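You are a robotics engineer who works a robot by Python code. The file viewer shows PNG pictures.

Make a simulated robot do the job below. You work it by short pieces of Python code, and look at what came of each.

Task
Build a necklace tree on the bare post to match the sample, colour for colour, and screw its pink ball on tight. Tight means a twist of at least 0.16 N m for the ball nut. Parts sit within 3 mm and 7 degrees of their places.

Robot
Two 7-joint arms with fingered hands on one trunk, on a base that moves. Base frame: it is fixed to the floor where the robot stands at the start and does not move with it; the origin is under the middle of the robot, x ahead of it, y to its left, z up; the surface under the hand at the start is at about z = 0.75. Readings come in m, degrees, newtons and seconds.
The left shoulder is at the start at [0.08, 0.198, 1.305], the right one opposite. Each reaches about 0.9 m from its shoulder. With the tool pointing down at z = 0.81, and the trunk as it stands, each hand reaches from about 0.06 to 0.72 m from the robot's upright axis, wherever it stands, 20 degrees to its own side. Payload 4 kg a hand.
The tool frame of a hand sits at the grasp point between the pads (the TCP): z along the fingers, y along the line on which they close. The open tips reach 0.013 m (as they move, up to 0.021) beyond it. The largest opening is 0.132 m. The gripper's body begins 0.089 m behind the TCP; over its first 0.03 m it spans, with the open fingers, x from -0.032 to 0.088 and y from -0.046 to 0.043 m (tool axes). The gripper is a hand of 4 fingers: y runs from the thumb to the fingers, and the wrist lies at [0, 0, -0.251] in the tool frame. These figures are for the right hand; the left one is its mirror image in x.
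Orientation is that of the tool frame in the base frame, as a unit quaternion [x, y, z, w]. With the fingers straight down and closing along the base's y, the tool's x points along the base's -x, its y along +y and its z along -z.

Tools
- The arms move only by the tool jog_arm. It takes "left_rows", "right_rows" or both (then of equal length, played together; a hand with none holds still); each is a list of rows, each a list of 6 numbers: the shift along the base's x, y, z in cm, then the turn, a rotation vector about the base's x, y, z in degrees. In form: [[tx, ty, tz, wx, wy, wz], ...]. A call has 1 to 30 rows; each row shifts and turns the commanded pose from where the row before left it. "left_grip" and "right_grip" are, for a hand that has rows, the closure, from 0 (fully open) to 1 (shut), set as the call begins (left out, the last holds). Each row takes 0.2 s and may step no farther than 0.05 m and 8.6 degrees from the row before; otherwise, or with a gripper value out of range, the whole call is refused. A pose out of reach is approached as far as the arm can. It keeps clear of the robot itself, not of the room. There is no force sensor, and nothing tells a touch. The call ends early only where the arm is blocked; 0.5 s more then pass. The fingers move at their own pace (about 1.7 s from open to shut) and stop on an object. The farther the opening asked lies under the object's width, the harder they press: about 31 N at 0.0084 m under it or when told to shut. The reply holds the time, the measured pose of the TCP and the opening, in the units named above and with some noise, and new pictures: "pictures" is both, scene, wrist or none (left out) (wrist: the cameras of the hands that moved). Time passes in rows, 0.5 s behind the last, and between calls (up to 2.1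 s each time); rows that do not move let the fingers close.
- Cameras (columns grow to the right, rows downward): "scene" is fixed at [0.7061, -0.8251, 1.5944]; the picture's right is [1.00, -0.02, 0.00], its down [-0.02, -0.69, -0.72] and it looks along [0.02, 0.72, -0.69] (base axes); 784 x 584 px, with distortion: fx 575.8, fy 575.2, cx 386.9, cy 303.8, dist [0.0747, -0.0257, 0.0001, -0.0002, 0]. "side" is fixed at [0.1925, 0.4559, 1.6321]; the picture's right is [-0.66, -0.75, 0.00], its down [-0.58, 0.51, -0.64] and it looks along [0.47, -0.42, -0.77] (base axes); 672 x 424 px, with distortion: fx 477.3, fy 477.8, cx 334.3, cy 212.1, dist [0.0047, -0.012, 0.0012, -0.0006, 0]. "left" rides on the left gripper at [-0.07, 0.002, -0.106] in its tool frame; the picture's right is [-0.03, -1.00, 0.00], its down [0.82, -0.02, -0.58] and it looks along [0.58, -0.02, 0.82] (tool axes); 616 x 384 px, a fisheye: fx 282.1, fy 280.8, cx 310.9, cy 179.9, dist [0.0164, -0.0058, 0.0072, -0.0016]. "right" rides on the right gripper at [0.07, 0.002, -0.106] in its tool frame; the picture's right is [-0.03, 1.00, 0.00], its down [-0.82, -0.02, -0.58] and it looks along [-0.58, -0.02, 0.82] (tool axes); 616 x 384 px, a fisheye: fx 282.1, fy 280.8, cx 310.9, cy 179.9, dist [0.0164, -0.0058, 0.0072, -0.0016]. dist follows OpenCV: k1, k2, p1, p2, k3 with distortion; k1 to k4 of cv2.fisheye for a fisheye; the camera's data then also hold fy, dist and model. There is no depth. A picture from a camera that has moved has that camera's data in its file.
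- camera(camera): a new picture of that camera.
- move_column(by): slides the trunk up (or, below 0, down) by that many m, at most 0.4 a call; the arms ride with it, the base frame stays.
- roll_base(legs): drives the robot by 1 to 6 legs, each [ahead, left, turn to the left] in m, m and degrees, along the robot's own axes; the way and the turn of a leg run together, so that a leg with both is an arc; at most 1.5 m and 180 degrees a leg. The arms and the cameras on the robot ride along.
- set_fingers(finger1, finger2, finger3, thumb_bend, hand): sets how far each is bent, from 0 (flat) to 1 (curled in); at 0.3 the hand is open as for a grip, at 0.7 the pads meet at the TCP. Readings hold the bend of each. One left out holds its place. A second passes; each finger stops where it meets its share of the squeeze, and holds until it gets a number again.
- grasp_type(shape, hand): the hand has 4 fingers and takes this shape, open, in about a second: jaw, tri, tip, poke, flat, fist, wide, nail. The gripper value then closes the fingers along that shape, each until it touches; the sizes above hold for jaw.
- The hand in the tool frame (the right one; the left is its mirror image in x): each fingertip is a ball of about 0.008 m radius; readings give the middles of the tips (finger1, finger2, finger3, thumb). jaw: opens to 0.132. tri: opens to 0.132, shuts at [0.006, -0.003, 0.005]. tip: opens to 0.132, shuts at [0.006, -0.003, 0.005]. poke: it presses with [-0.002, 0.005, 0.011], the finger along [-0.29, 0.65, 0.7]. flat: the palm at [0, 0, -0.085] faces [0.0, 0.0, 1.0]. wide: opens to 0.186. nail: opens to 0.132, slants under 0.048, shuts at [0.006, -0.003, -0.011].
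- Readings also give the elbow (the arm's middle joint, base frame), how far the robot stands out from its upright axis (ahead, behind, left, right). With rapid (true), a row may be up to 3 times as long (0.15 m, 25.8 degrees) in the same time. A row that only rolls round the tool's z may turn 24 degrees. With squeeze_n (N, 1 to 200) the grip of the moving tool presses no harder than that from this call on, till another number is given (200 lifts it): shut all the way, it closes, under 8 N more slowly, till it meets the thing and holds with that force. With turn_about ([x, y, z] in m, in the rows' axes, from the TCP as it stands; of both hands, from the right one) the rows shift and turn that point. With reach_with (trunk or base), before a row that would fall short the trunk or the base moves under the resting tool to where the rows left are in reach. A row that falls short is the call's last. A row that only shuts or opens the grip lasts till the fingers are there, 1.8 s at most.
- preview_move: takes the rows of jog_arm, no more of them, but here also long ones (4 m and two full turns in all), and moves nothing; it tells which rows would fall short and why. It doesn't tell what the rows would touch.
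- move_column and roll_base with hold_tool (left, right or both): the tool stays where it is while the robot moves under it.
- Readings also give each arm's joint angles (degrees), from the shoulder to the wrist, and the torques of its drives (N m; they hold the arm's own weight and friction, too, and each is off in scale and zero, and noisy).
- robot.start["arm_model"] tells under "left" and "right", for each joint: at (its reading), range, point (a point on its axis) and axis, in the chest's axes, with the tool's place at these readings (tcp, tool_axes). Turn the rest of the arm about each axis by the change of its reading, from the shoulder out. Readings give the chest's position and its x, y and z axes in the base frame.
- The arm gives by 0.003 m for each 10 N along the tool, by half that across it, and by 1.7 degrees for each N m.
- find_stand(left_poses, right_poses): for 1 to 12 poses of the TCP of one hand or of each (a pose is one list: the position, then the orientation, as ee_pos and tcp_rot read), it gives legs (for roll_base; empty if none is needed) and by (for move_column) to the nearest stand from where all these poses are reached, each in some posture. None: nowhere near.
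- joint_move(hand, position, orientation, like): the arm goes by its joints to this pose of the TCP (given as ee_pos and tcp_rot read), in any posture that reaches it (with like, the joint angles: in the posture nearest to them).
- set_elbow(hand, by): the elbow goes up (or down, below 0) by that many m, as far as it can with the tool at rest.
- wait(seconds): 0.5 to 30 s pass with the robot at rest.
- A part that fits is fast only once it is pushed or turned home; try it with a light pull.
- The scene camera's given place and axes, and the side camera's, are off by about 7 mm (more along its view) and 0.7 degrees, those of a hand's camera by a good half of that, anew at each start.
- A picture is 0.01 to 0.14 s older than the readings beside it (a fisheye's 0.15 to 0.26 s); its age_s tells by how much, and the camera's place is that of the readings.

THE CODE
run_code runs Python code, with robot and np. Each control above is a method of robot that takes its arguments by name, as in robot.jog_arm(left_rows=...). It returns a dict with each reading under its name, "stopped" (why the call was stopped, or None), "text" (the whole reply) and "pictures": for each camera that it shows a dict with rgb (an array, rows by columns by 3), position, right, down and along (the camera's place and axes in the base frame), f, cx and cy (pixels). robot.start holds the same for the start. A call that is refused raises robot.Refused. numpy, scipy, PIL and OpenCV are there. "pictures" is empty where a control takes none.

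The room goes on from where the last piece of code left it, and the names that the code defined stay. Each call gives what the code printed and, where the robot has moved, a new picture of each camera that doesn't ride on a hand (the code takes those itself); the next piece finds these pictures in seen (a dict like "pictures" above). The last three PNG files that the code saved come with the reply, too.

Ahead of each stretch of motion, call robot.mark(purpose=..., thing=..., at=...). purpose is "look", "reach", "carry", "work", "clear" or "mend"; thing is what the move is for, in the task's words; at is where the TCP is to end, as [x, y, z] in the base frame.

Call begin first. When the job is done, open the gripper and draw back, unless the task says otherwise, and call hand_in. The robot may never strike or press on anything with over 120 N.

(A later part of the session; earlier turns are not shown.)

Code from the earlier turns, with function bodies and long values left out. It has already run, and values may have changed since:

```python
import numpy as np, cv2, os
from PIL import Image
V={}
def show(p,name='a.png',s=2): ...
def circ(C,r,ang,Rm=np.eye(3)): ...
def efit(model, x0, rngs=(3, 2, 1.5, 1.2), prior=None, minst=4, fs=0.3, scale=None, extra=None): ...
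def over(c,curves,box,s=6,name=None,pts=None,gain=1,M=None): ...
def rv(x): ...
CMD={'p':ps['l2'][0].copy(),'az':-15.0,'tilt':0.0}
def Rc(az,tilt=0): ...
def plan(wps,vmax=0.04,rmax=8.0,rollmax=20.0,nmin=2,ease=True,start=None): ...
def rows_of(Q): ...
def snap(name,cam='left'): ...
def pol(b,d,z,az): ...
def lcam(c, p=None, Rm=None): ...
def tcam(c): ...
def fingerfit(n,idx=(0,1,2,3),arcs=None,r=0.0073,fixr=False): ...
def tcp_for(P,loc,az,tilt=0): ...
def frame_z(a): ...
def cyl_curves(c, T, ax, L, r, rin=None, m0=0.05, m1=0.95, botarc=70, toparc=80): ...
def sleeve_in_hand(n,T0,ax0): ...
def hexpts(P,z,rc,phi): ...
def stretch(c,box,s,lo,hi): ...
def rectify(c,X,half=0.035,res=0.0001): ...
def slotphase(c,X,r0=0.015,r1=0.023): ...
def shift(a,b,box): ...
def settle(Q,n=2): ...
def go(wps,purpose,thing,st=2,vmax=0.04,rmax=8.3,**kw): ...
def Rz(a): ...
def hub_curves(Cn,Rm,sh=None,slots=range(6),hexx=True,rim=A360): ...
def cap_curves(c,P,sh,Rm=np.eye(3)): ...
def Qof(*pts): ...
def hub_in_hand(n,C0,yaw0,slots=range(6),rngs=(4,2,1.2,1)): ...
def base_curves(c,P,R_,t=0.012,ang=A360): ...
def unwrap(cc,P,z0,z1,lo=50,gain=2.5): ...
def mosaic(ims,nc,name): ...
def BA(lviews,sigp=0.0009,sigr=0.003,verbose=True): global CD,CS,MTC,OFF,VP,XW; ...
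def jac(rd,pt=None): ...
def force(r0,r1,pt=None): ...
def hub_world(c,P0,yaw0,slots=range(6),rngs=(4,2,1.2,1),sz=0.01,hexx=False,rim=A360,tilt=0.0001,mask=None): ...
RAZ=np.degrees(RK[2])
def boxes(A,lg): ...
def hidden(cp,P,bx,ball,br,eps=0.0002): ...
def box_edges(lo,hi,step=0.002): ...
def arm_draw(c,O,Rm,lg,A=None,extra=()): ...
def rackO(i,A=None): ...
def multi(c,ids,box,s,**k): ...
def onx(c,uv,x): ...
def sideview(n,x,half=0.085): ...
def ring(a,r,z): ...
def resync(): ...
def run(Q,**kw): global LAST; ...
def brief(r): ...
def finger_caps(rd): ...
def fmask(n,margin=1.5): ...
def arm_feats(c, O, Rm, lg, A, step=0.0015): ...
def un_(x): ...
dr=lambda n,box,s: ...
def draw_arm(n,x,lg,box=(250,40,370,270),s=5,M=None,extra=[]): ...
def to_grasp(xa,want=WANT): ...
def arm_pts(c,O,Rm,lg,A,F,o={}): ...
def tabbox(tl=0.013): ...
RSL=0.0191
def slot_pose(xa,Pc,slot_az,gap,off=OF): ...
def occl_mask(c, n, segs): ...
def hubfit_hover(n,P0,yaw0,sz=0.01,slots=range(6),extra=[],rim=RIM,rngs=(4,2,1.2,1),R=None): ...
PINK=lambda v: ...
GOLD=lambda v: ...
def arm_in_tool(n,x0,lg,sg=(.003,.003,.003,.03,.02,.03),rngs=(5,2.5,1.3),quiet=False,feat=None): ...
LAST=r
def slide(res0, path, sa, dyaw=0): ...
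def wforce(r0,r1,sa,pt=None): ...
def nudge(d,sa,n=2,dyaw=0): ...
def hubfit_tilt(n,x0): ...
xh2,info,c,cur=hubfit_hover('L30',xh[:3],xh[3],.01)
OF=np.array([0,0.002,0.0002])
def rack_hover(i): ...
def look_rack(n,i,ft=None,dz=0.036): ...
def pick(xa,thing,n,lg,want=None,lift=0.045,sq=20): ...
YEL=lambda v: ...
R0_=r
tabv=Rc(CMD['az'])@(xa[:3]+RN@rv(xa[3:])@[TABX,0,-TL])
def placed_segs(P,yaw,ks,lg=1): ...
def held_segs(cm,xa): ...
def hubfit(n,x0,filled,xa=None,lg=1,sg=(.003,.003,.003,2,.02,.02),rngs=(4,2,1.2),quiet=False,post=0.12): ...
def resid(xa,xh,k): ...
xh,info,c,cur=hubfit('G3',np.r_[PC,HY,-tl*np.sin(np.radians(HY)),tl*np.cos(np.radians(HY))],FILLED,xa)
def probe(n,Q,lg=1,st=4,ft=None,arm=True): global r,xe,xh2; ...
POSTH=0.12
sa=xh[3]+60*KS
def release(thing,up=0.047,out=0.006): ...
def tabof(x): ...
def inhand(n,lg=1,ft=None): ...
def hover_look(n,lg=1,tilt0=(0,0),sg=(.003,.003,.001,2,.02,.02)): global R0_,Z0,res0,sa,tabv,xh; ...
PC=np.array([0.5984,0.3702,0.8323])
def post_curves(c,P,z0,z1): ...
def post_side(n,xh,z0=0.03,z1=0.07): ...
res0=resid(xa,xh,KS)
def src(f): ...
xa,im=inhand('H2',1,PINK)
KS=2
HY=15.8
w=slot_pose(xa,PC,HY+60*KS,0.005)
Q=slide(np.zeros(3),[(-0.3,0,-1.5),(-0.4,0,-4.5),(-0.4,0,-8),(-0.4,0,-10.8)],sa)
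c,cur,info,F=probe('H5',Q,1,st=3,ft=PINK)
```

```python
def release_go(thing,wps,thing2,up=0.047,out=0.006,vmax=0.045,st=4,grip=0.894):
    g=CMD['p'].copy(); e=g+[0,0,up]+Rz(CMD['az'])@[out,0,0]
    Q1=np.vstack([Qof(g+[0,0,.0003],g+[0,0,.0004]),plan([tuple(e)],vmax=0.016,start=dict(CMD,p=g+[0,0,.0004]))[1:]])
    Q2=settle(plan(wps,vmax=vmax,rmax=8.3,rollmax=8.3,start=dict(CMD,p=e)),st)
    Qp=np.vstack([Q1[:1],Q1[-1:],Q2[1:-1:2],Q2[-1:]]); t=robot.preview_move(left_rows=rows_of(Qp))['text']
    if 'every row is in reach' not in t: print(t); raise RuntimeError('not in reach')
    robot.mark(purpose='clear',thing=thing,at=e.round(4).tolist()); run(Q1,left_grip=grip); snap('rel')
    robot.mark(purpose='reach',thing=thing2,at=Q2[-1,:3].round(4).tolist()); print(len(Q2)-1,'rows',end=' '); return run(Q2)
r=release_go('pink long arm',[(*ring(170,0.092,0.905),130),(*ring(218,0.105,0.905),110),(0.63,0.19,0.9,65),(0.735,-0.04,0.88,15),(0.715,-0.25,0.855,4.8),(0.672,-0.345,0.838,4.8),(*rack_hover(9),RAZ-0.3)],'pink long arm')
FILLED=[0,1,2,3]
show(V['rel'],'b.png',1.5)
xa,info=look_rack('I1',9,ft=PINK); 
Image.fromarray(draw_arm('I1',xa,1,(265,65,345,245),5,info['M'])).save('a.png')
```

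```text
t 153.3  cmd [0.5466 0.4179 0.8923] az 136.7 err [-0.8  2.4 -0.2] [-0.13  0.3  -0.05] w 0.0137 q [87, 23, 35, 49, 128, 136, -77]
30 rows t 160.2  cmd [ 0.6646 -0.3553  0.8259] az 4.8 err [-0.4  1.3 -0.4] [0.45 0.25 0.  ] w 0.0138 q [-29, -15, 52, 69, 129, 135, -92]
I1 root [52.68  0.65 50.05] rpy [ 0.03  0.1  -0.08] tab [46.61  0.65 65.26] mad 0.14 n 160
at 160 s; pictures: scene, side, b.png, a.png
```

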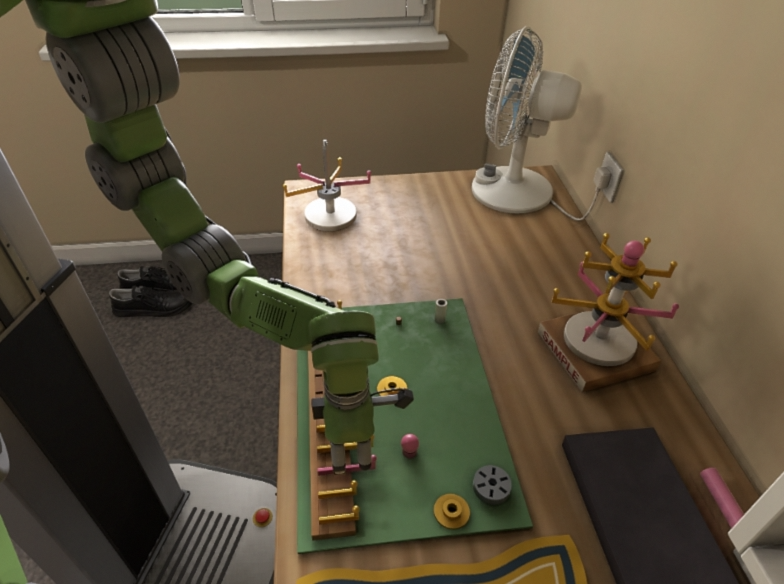

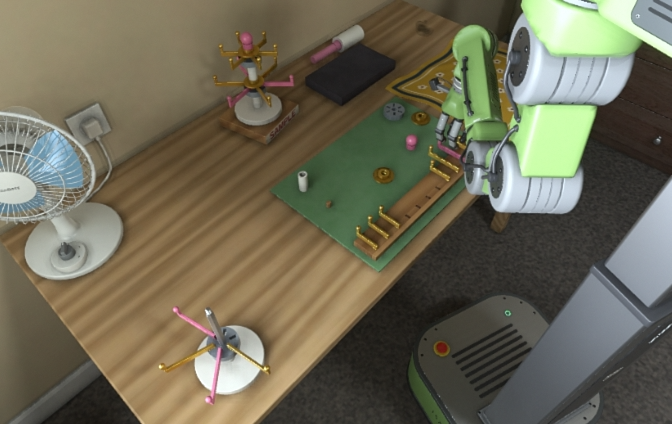

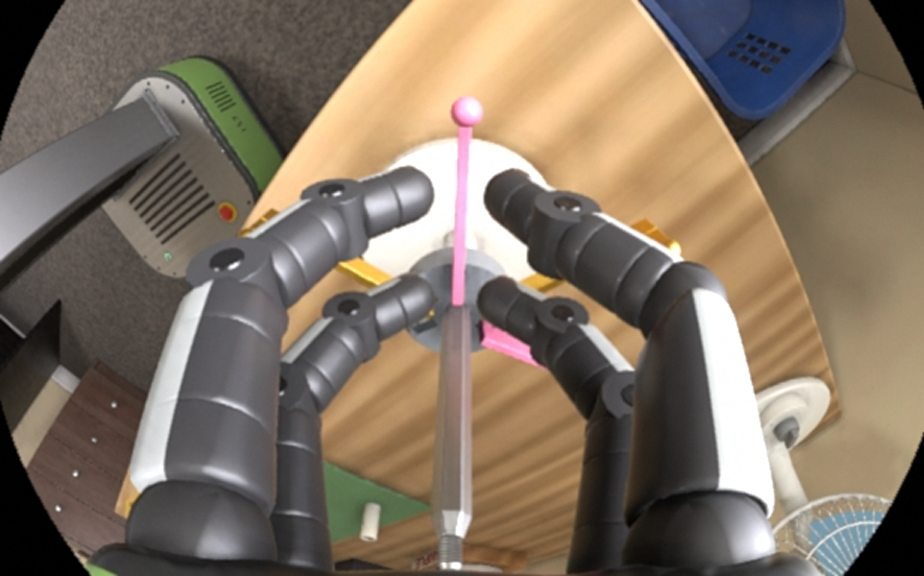

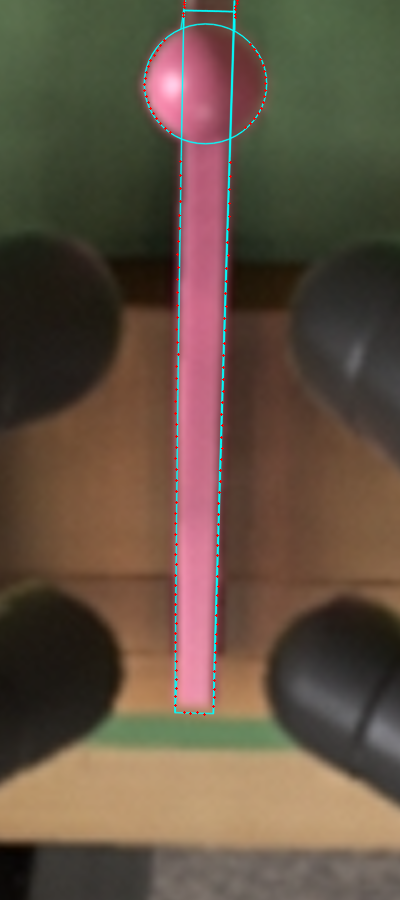

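```python
xa[1]+=0.0003; xa[5]=0
p=pick(xa,'pink long arm','I2',1)
xa,im=inhand('I2',1,PINK); Image.fromarray(im).save('a.png')
KS=4
w=slot_pose(xa,PC,HY+60*KS,0.005); print(w)
wps=[(0.685,-0.325,0.858,12),(0.735,-0.17,0.88,60),(0.715,0.03,0.892,130),(0.615,0.19,0.9,205),(*ring(256,0.092,0.895),250),(*ring(256,0.069,0.879),w[3]),w]
Q=plan(wps,vmax=0.045,rmax=8.3,rollmax=8.3); print(len(Q)); print(robot.preview_move(left_rows=rows_of(np.vstack([Q[:-1:2],Q[-1:]])))['text'])
```

```text
8 rows t 161.9  cmd [ 0.6648 -0.3544  0.7895] az 4.8 err [0.3 3.3 0.9] [0.45 0.25 0.  ] w 0.0138 q [-29, -14, 46, 69, 135, 127, -87]
t 163.2  cmd [ 0.6648 -0.3544  0.7895] az 4.8 err [0.3 3.3 0.8] [0.45 0.25 0.  ] w 0.0013 q [-29, -14, 46, 69, 135, 127, -87]
8 rows t 165.0  cmd [ 0.6648 -0.3544  0.8345] az 4.8 err [-0.7  1.6  0.2] [0.45 0.13 0.  ] w 0.0013 q [-29, -16, 54, 69, 128, 137, -93]
[[-0.0182, 0.007, 0.0047], [0.0179, 0.0061, 0.0041], [0.0174, -0.0077, 0.0044], [-0.0192, -0.0063, 0.0056]]
I2 root [52.87 -1.77 13.18] rpy [-1.14  0.66  1.4 ] tab [46.95 -1.92 28.45] mad 0.09 n 114
(np.float64(0.5831974544908388), np.float64(0.3046908929786031), np.float64(0.8655682822309918), np.float64(254.3997465619049))
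34
every row is in reach
left fingertips at the last pose, as now bent (base frame): [[0.584, 0.288, 0.861], [0.593, 0.323, 0.862], [0.58, 0.326, 0.862], [0.571, 0.29, 0.861]]
at 165 s; pictures: scene, side, a.png
```

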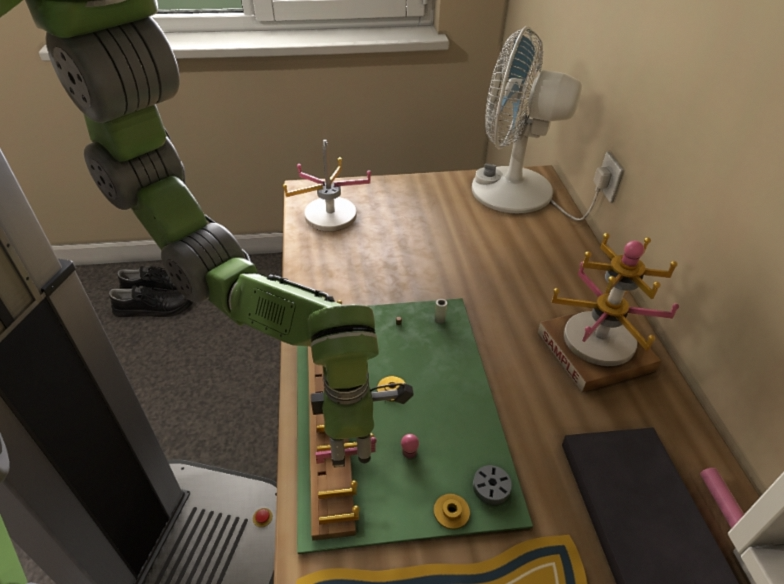

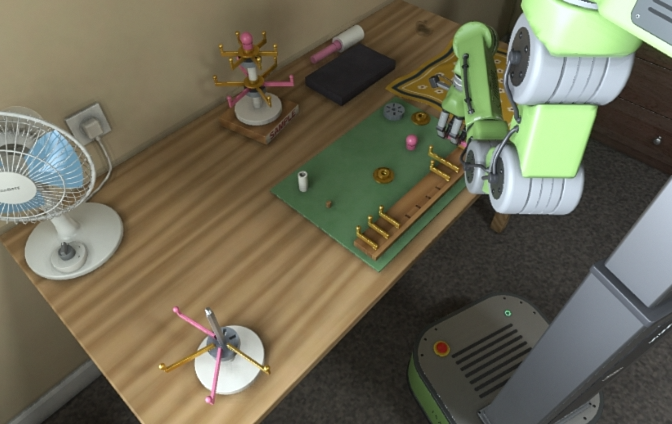

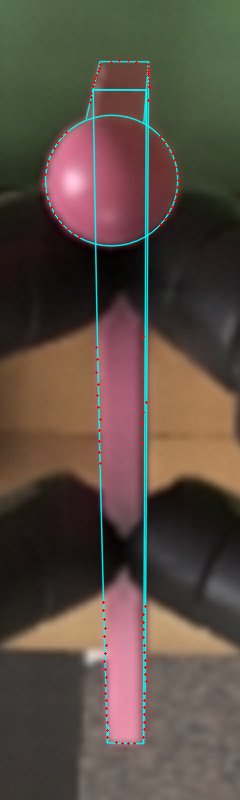

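```python
r=go(wps,'carry','pink long arm',st=4,vmax=0.045,rmax=8.5)
Image.fromarray(hover_look('I3',1)).save('a.png'); post_side('I3',xh)
```

```text
36 rows t 171.6  cmd [0.5761 0.2787 0.895 ] az 249.9 err [-0.   4.1  1.7] [0.   0.   0.28] w 0.0013 q [78, -11, 61, 63, 119, 149, 36]
t 173.6  cmd [0.5832 0.3047 0.8656] az 254.4 err [-0.9  2.2  1. ] [-0.09 -0.07 -0.09] w 0.0013 q [78, -3, 49, 63, 125, 141, 46]
hub [599.11 370.54 832.42] yaw 15.28 tilt [ 0.19 -0.04] mad 0.07 n 5 sd [0.33 0.64 0.62 1.19 0.62 0.75]
res [-0.28 -0.36  4.96  0.52]
post minus hub (radial, side) mm [2.46 0.16] n 32
at 174 s; pictures: scene, side, a.png
```

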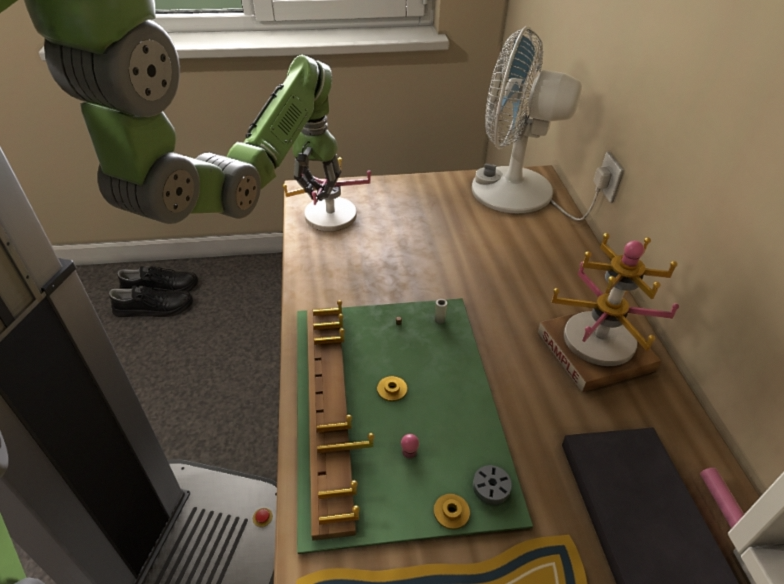

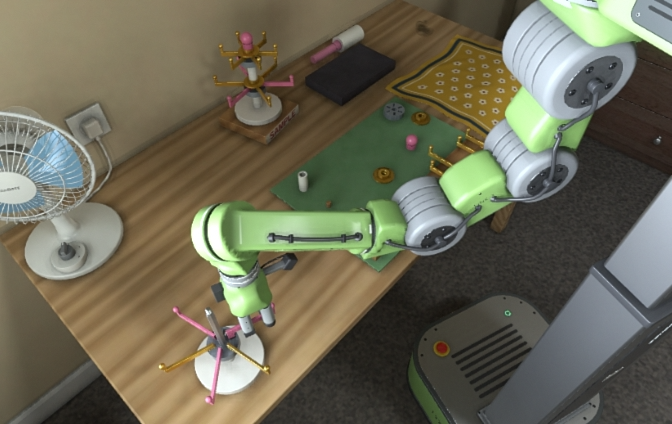

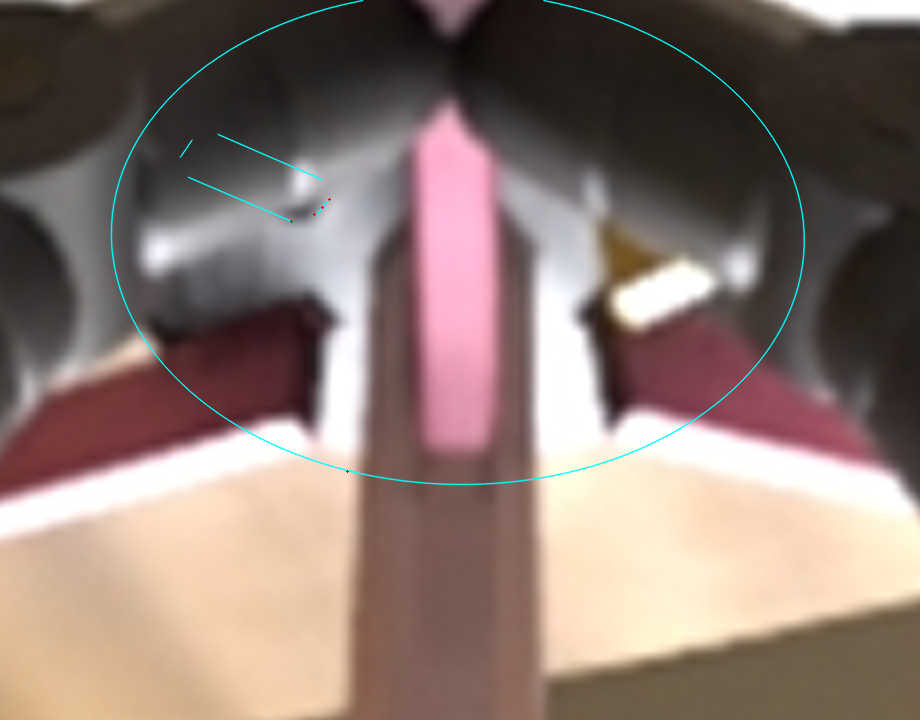

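```python
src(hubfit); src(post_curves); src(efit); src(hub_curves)
cm=V['I3']['cmd']; c=lcam(V['I3'],cm['p']+OF,Rc(cm['az']))
over(c,[],(170,60,450,384),4,name='a.png')
```

```text
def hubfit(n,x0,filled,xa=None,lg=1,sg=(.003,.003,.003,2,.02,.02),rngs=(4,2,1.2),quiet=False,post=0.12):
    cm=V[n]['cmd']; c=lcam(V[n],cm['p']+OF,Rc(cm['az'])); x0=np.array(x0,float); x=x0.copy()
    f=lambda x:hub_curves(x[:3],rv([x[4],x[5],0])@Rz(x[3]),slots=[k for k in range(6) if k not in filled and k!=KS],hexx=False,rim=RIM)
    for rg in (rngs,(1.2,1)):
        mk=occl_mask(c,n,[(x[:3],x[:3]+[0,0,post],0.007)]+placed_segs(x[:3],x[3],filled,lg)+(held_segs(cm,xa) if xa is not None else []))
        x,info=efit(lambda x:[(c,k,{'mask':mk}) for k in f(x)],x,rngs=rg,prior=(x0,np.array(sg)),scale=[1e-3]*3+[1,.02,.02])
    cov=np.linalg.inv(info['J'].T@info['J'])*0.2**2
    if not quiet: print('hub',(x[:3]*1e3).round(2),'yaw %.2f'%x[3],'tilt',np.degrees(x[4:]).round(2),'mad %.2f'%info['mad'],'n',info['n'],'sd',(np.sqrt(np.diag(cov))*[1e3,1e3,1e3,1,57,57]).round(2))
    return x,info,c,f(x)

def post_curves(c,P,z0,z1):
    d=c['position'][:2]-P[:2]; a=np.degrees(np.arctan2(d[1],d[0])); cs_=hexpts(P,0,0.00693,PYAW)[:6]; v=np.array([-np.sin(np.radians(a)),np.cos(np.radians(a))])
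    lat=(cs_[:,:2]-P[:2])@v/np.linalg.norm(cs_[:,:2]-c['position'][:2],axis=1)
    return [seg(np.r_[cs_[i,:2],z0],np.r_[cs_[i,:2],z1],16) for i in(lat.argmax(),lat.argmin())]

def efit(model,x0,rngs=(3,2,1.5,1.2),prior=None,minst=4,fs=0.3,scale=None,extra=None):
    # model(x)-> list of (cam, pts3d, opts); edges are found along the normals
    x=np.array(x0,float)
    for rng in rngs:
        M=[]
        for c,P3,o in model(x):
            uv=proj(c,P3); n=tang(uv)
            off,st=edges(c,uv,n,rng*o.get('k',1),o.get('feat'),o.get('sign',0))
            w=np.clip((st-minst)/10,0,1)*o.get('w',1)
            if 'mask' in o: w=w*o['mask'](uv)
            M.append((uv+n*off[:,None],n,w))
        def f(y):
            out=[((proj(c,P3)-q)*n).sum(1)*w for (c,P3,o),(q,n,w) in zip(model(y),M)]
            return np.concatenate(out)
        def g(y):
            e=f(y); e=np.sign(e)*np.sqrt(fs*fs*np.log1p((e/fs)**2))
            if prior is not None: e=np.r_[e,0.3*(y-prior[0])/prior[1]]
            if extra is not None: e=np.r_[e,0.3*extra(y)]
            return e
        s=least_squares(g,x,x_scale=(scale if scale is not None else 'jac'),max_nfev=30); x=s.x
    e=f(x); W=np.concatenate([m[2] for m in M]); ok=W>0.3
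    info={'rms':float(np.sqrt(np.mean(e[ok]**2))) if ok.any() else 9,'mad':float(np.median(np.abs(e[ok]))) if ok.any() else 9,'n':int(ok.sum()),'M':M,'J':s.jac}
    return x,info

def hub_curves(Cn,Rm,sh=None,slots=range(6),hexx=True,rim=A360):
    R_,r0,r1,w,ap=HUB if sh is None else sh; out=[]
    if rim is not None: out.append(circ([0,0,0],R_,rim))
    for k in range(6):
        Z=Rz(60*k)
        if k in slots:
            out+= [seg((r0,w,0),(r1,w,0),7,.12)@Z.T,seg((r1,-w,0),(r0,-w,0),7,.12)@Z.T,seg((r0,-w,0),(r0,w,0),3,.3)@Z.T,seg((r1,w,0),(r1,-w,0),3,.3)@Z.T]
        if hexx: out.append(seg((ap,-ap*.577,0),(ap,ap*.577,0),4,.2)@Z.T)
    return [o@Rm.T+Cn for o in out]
at 174 s; pictures: a.png
```

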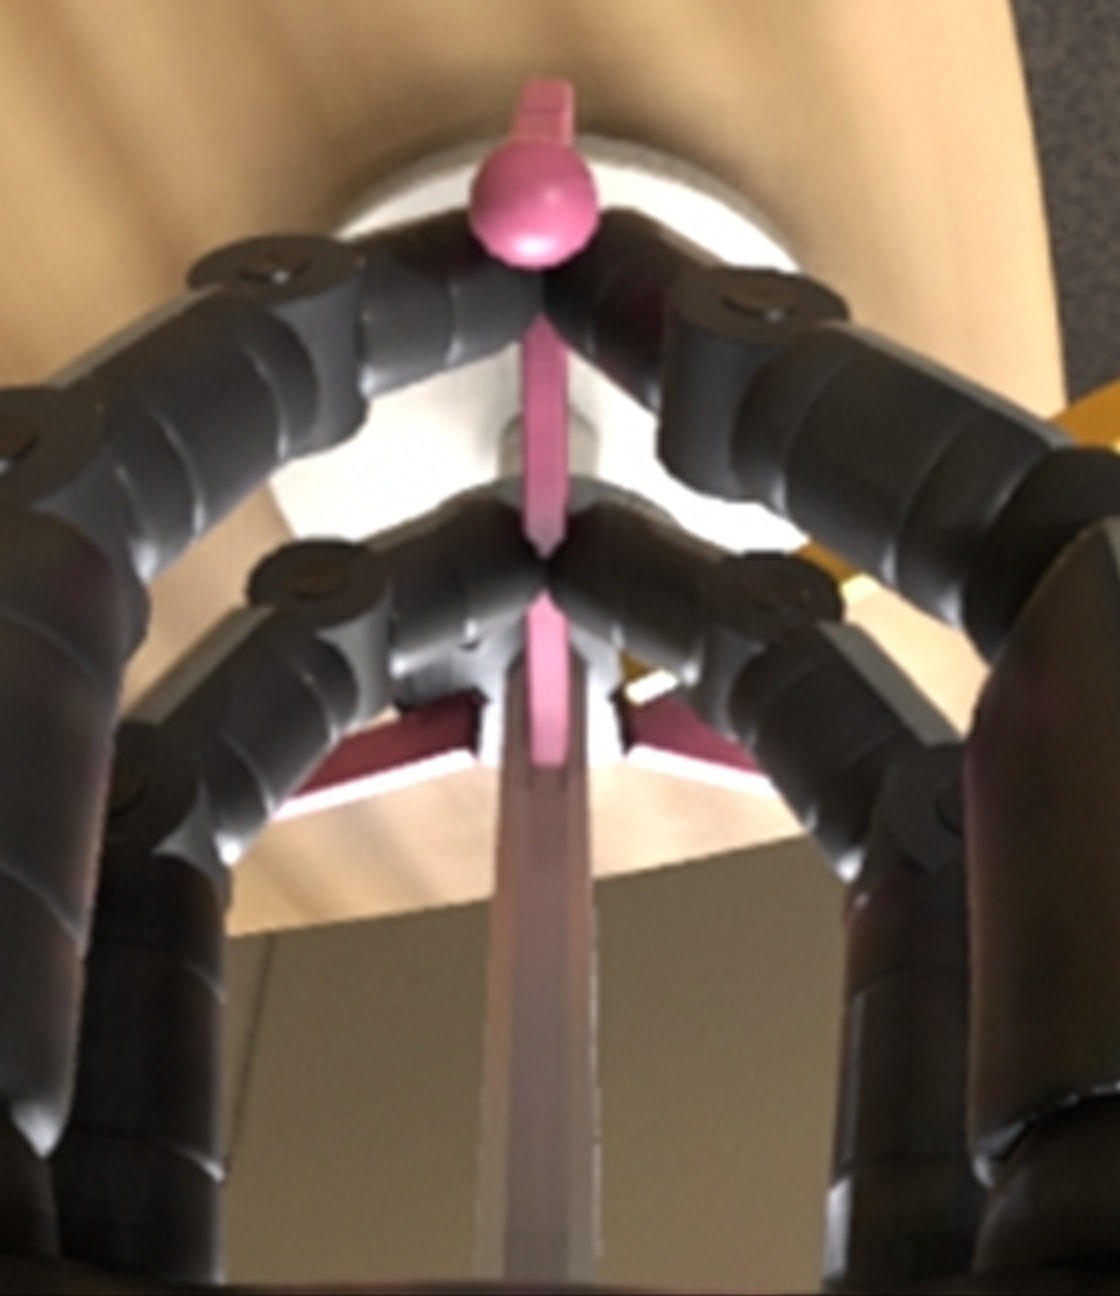

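```python
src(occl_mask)
print([ (n,V[n]['cmd']['p'].round(4).tolist(),round(V[n]['cmd']['az'],1)) for n in V if 'cmd' in V[n] and V[n]['cmd']['p'][1]>0.28 and V[n]['cmd']['p'][2]<0.9])
def foot_rad(n,side=0,draw=False,R=0.064,z=0.7545):
    cm=V[n]['cmd']; c=lcam(V[n],cm['p']+OF,Rc(cm['az'])); Z=Rz(cm['az'])
    A=np.r_[np.linspace(-30,-9,14)],np.linspace(9,30,14)
    f=lambda x:[(c,(circ([0,0,0],R,a)@Z.T+np.r_[PC[:2],z]+Z@[x[0],x[1],0]),{}) for a in A]
    x,info=efit(f,[0,side],rngs=(4,2,1.2),prior=(np.array([0,side]),np.array([.004,.001])),scale=[1e-3]*2,minst=2)
    im=over(c,[k for _,k,_ in f(x)],(250,75,380,135),6,M=info['M'])
    return x,info,im
ims=[]
for n in ['G15','H3','H5','I3']:
    x,info,im=foot_rad(n); print(n,(x*1e3).round(2),info['n'],round(info['mad'],2)); ims.append(im)
Image.fromarray(np.vstack([np.hstack(ims[:2]),np.hstack(ims[2:])])).save('a.png')
```

```text
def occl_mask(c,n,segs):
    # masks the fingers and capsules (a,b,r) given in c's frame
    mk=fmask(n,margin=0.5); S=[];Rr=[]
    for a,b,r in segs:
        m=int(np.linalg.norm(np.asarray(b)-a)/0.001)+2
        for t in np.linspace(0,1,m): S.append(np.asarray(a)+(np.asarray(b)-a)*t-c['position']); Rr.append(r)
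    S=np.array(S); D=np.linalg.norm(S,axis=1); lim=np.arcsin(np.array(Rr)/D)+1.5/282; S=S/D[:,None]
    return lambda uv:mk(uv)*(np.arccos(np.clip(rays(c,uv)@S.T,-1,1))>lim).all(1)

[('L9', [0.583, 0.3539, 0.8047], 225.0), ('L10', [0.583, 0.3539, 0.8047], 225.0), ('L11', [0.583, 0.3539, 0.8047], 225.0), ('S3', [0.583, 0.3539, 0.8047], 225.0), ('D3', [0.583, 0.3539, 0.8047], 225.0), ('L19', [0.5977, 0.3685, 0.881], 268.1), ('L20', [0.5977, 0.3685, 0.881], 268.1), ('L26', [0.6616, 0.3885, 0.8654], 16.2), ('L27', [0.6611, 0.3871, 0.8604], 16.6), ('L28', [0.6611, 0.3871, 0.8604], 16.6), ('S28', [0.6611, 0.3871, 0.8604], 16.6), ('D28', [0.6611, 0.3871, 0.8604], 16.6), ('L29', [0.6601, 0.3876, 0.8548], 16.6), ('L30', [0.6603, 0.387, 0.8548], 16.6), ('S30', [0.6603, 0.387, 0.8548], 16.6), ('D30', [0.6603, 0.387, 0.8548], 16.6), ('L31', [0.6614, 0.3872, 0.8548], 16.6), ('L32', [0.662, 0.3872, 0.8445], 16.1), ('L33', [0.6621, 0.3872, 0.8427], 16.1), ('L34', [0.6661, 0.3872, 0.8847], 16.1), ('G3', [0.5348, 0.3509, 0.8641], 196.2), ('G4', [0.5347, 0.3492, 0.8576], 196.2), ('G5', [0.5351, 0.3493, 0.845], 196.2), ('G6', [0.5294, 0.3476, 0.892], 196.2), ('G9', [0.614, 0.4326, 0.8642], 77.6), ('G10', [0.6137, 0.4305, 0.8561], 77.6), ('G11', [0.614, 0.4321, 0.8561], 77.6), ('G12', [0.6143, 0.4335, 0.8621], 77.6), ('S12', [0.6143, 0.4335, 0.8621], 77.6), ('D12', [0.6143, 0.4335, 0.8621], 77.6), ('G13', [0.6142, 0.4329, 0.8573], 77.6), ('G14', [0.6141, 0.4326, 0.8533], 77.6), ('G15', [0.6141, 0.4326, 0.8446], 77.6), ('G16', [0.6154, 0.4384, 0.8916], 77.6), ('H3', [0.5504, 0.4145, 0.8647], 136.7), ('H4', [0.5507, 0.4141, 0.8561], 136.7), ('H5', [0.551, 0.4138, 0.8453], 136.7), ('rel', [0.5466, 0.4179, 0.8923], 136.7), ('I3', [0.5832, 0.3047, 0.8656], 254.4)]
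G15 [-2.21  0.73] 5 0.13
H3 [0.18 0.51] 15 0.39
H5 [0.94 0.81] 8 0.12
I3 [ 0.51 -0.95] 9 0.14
at 174 s; pictures: a.png
```

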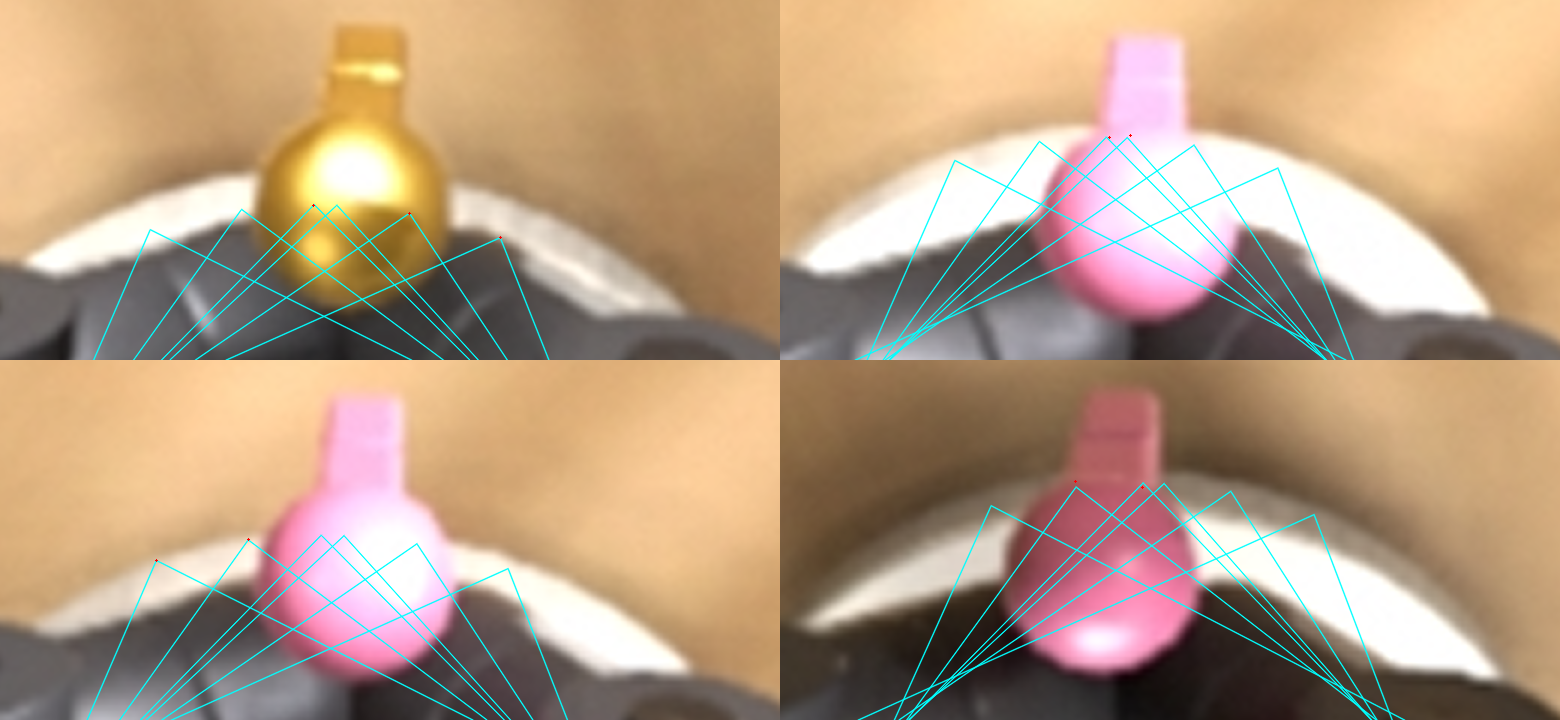

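```python
def foot_rad(n,side=0,R=0.064,z=0.7515):
    cm=V[n]['cmd']; c=lcam(V[n],cm['p']+OF,Rc(cm['az'])); Z=Rz(cm['az'])
    A=np.radians(np.linspace(-44,-16,14)),np.radians(np.linspace(16,44,14))
    f=lambda x:[(c,(circ([0,0,0],R,a)@Z.T+np.r_[PC[:2],z]+Z@[x[0],x[1],0]),{}) for a in A]
    x,info=efit(f,[0,side],rngs=(2.5,1.5,1.2),prior=(np.array([0,side]),np.array([.004,.002])),scale=[1e-3]*2,minst=2)
    im=over(c,[k for _,k,_ in f(x)],(250,75,380,135),6,M=info['M'])
    return x,info,im
ims=[]
for n in ['L26','L33','G3','G5','G9','G13','G15','H3','H5','I3']:
    x,info,im=foot_rad(n); cm=V[n]['cmd']; d=Rz(cm['az']).T@(cm['p']+OF-PC)*1e3
    print(n,(x*1e3).round(2),info['n'],round(info['mad'],2),'TCP rel foot',(d[:2]-x*1e3).round(2),'kin',d.round(2)); ims.append(im)
Image.fromarray(np.vstack([np.hstack(ims[i:i+2]) for i in range(0,10,2)])).save('a.png')
```

```text
L26 [ 0.2  -1.18] 28 0.23 TCP rel foot [66.13  3.06] kin [66.33  1.88 33.34]
L33 [1.44 0.59] 21 0.16 TCP rel foot [65.04  0.02] kin [66.48  0.6  10.64]
G3 [0.87 0.61] 28 0.21 TCP rel foot [65.02 -1.75] kin [65.89 -1.13 32.04]
G5 [-0.5   0.07] 23 0.15 TCP rel foot [66.55  0.43] kin [66.05  0.49 12.93]
G9 [ 0.06 -0.27] 28 0.1 TCP rel foot [66.16 -1.16] kin [66.22 -1.43 32.05]
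G13 [ 1.43 -0.87] 27 0.15 TCP rel foot [65.1  -0.68] kin [66.53 -1.54 25.2 ]
G15 [ 1.42 -0.77] 26 0.08 TCP rel foot [64.81 -0.77] kin [66.23 -1.53 12.5 ]
H3 [ 0.96 -0.98] 26 0.09 TCP rel foot [65.75  0.17] kin [66.7  -0.81 32.56]
H5 [ 0.54 -1.39] 25 0.11 TCP rel foot [65.27  0.71] kin [65.81 -0.69 13.15]
I3 [1.18 0.89] 27 0.09 TCP rel foot [64.08  1.54] kin [65.26  2.44 33.47]
at 174 s; pictures: a.png
```

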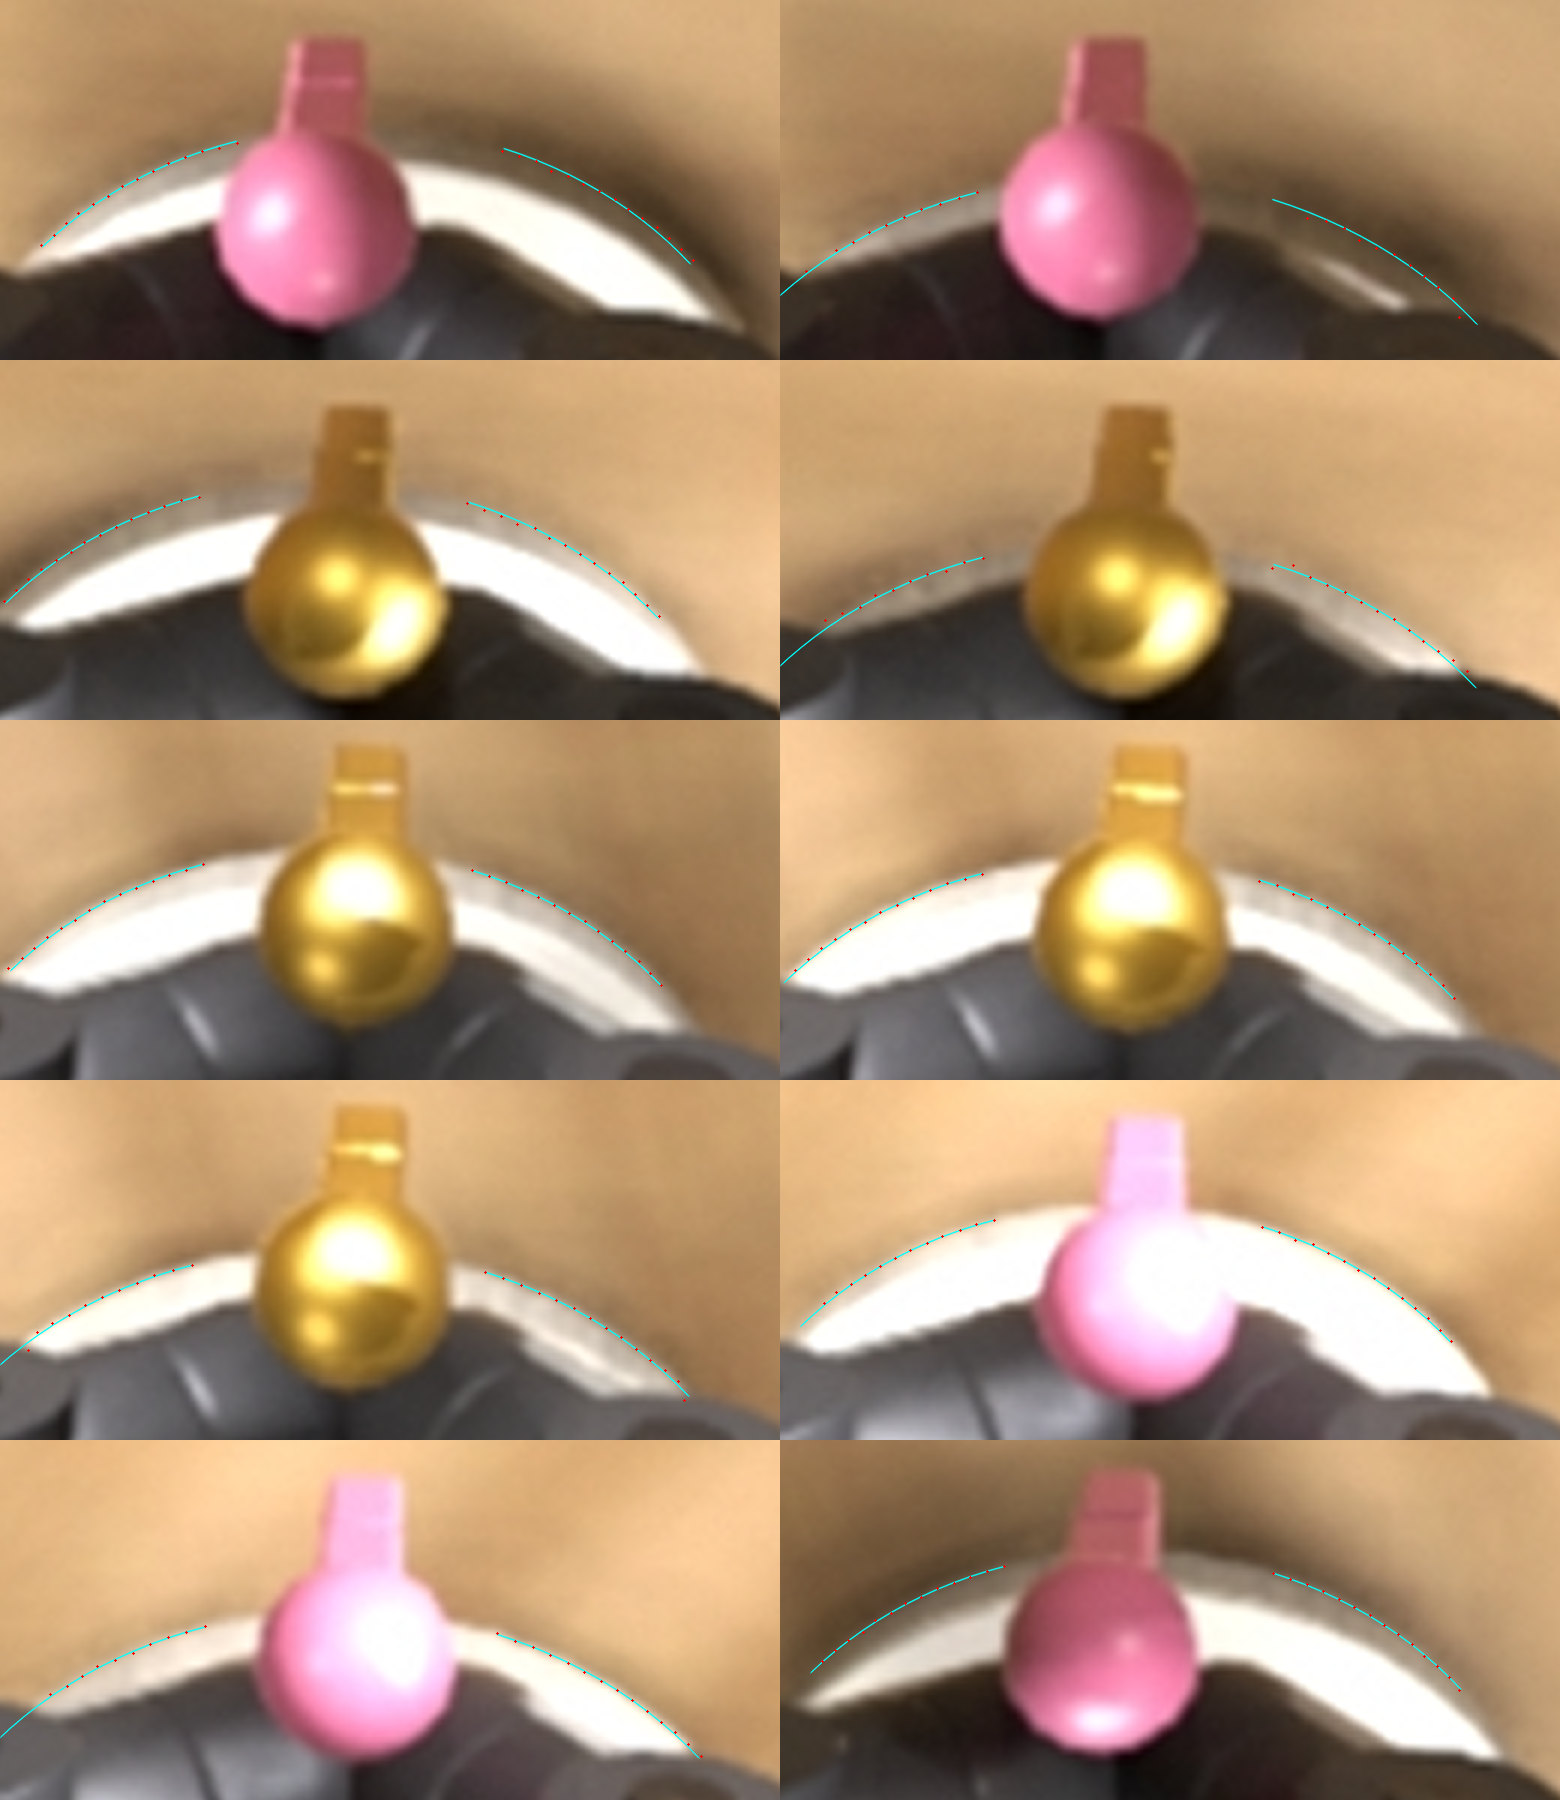

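```python
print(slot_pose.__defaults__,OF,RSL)
res0[0]=-0.45; res0[1]=-0.45
robot.mark(purpose='carry',thing='pink long arm',at=(CMD['p']+[0,0,-0.0195]).round(4).tolist())
Q=slide(res0,[(0.2,0,3),(0.3,0,0.5),(0.3,0,-1.5),(0.3,0,-3.5)],sa)
c,cur,info,F=probe('I4',Q,1,st=3,ft=PINK)
over(c,cur,(250,195,365,285),8,name='a.png',M=info['M']); post_side('I4',xh2)
```

```text
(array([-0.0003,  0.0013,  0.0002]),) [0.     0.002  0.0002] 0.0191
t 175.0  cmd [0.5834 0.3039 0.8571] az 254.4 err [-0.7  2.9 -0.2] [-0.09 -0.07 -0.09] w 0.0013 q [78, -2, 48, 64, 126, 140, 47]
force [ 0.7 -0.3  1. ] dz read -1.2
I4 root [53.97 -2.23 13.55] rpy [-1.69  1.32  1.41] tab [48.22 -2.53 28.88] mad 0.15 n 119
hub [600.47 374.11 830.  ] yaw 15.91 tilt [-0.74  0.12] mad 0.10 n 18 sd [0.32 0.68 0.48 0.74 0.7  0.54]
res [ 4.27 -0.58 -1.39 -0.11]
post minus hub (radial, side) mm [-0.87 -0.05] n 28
at 175 s; pictures: scene, side, a.png
```

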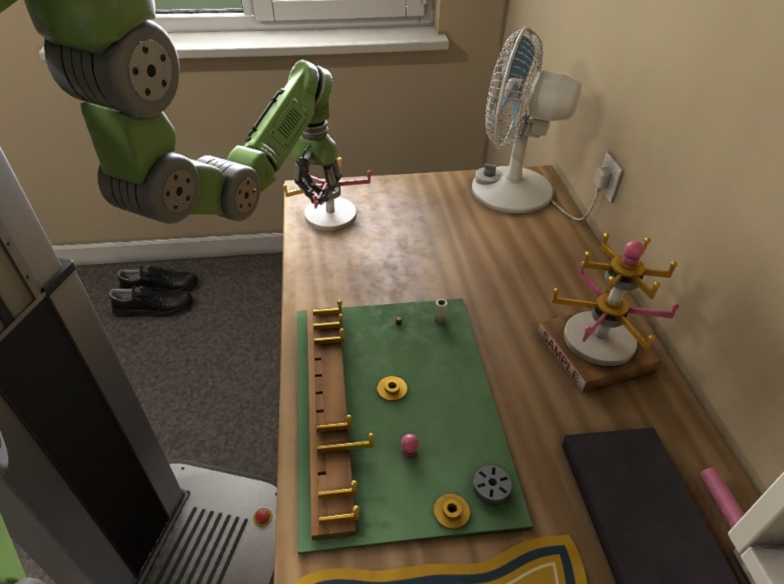

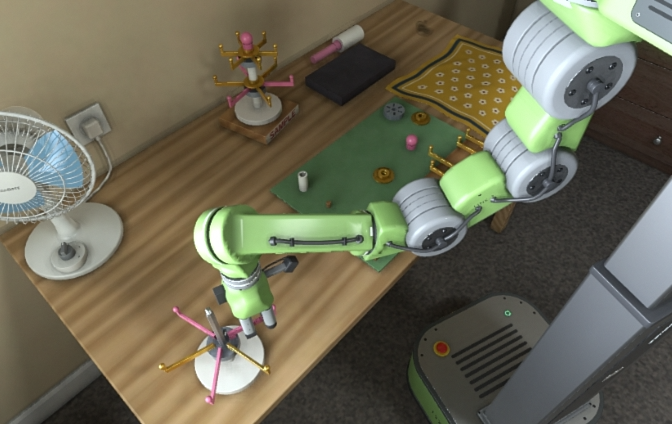

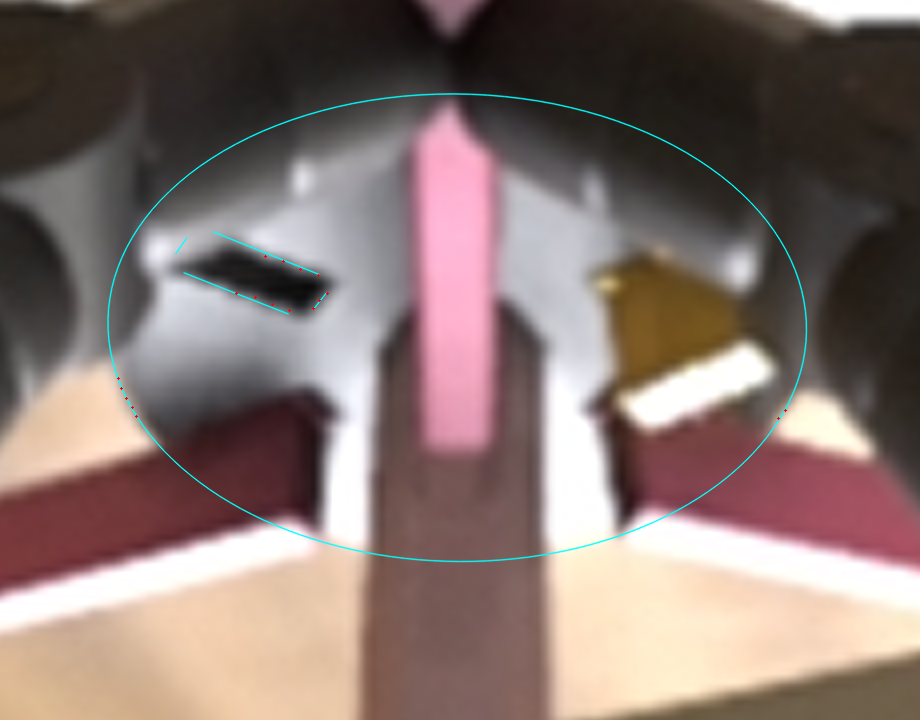

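```python
ims=[]
for n in ['I3','I4']:
  for z in (0.8323,0.8335):
    x,info,c,cur=hubfit(n,np.r_[PC[:2]+[0,0.001],z,HY,0,0],FILLED,xa,1,sg=(.003,.003,.0001,2,.01,.01),post=POSTH,rngs=(3,2,1.2))
    cm=dict(CMD); CMD.update(V[n]['cmd']); print(n,z,resid(xa,x,KS)); CMD.update(cm)
    cur=hub_curves(x[:3],rv([x[4],x[5],0])@Rz(x[3]))
    ims.append(over(c,cur,(250,195,365,285),7,M=info['M']))
Image.fromarray(np.vstack([np.hstack(ims[:2]),np.hstack(ims[2:])])).save('a.png')
for i in range(3):
    print(wforce(R0_,robot.camera(camera='left') if False else LAST,sa,tabv))
print(R0_['left_joint torques'],LAST['left_joint torques'])
```

```text
hub [599.1  370.58 832.3 ] yaw 15.49 tilt [-0.01  0.01] mad 0.08 n 4 sd [0.27 0.28 0.07 1.29 0.38 0.38]
I3 0.8323 [-0.24 -0.41  5.02  0.31]
hub [598.74 369.55 833.5 ] yaw 15.26 tilt [0.02 0.01] mad 0.02 n 5 sd [0.22 0.23 0.07 1.11 0.35 0.38]
I3 0.8335 [-1.32 -0.25  3.83  0.54]
hub [599.29 371.55 832.29] yaw 17.17 tilt [-0.46  0.06] mad 0.17 n 17 sd [0.11 0.2  0.07 0.59 0.35 0.36]
I4 0.8323 [ 1.49 -0.51 -3.59 -1.37]
hub [598.71 370.29 833.49] yaw 17.53 tilt [-0.36  0.12] mad 0.17 n 17 sd [0.12 0.2  0.07 0.59 0.37 0.36]
I4 0.8335 [ 0.13 -0.35 -4.76 -1.73]
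[ 0.7 -0.3  1. ]
[ 0.7 -0.3  1. ]
[ 0.7 -0.3  1. ]
[-0.67, 12.46, 11.25, 7.29, 0.11, 0.17, 0.06] [-0.99, 12.67, 10.78, 7.0, 0.12, 0.12, 0.04]
at 175 s; pictures: a.png
```

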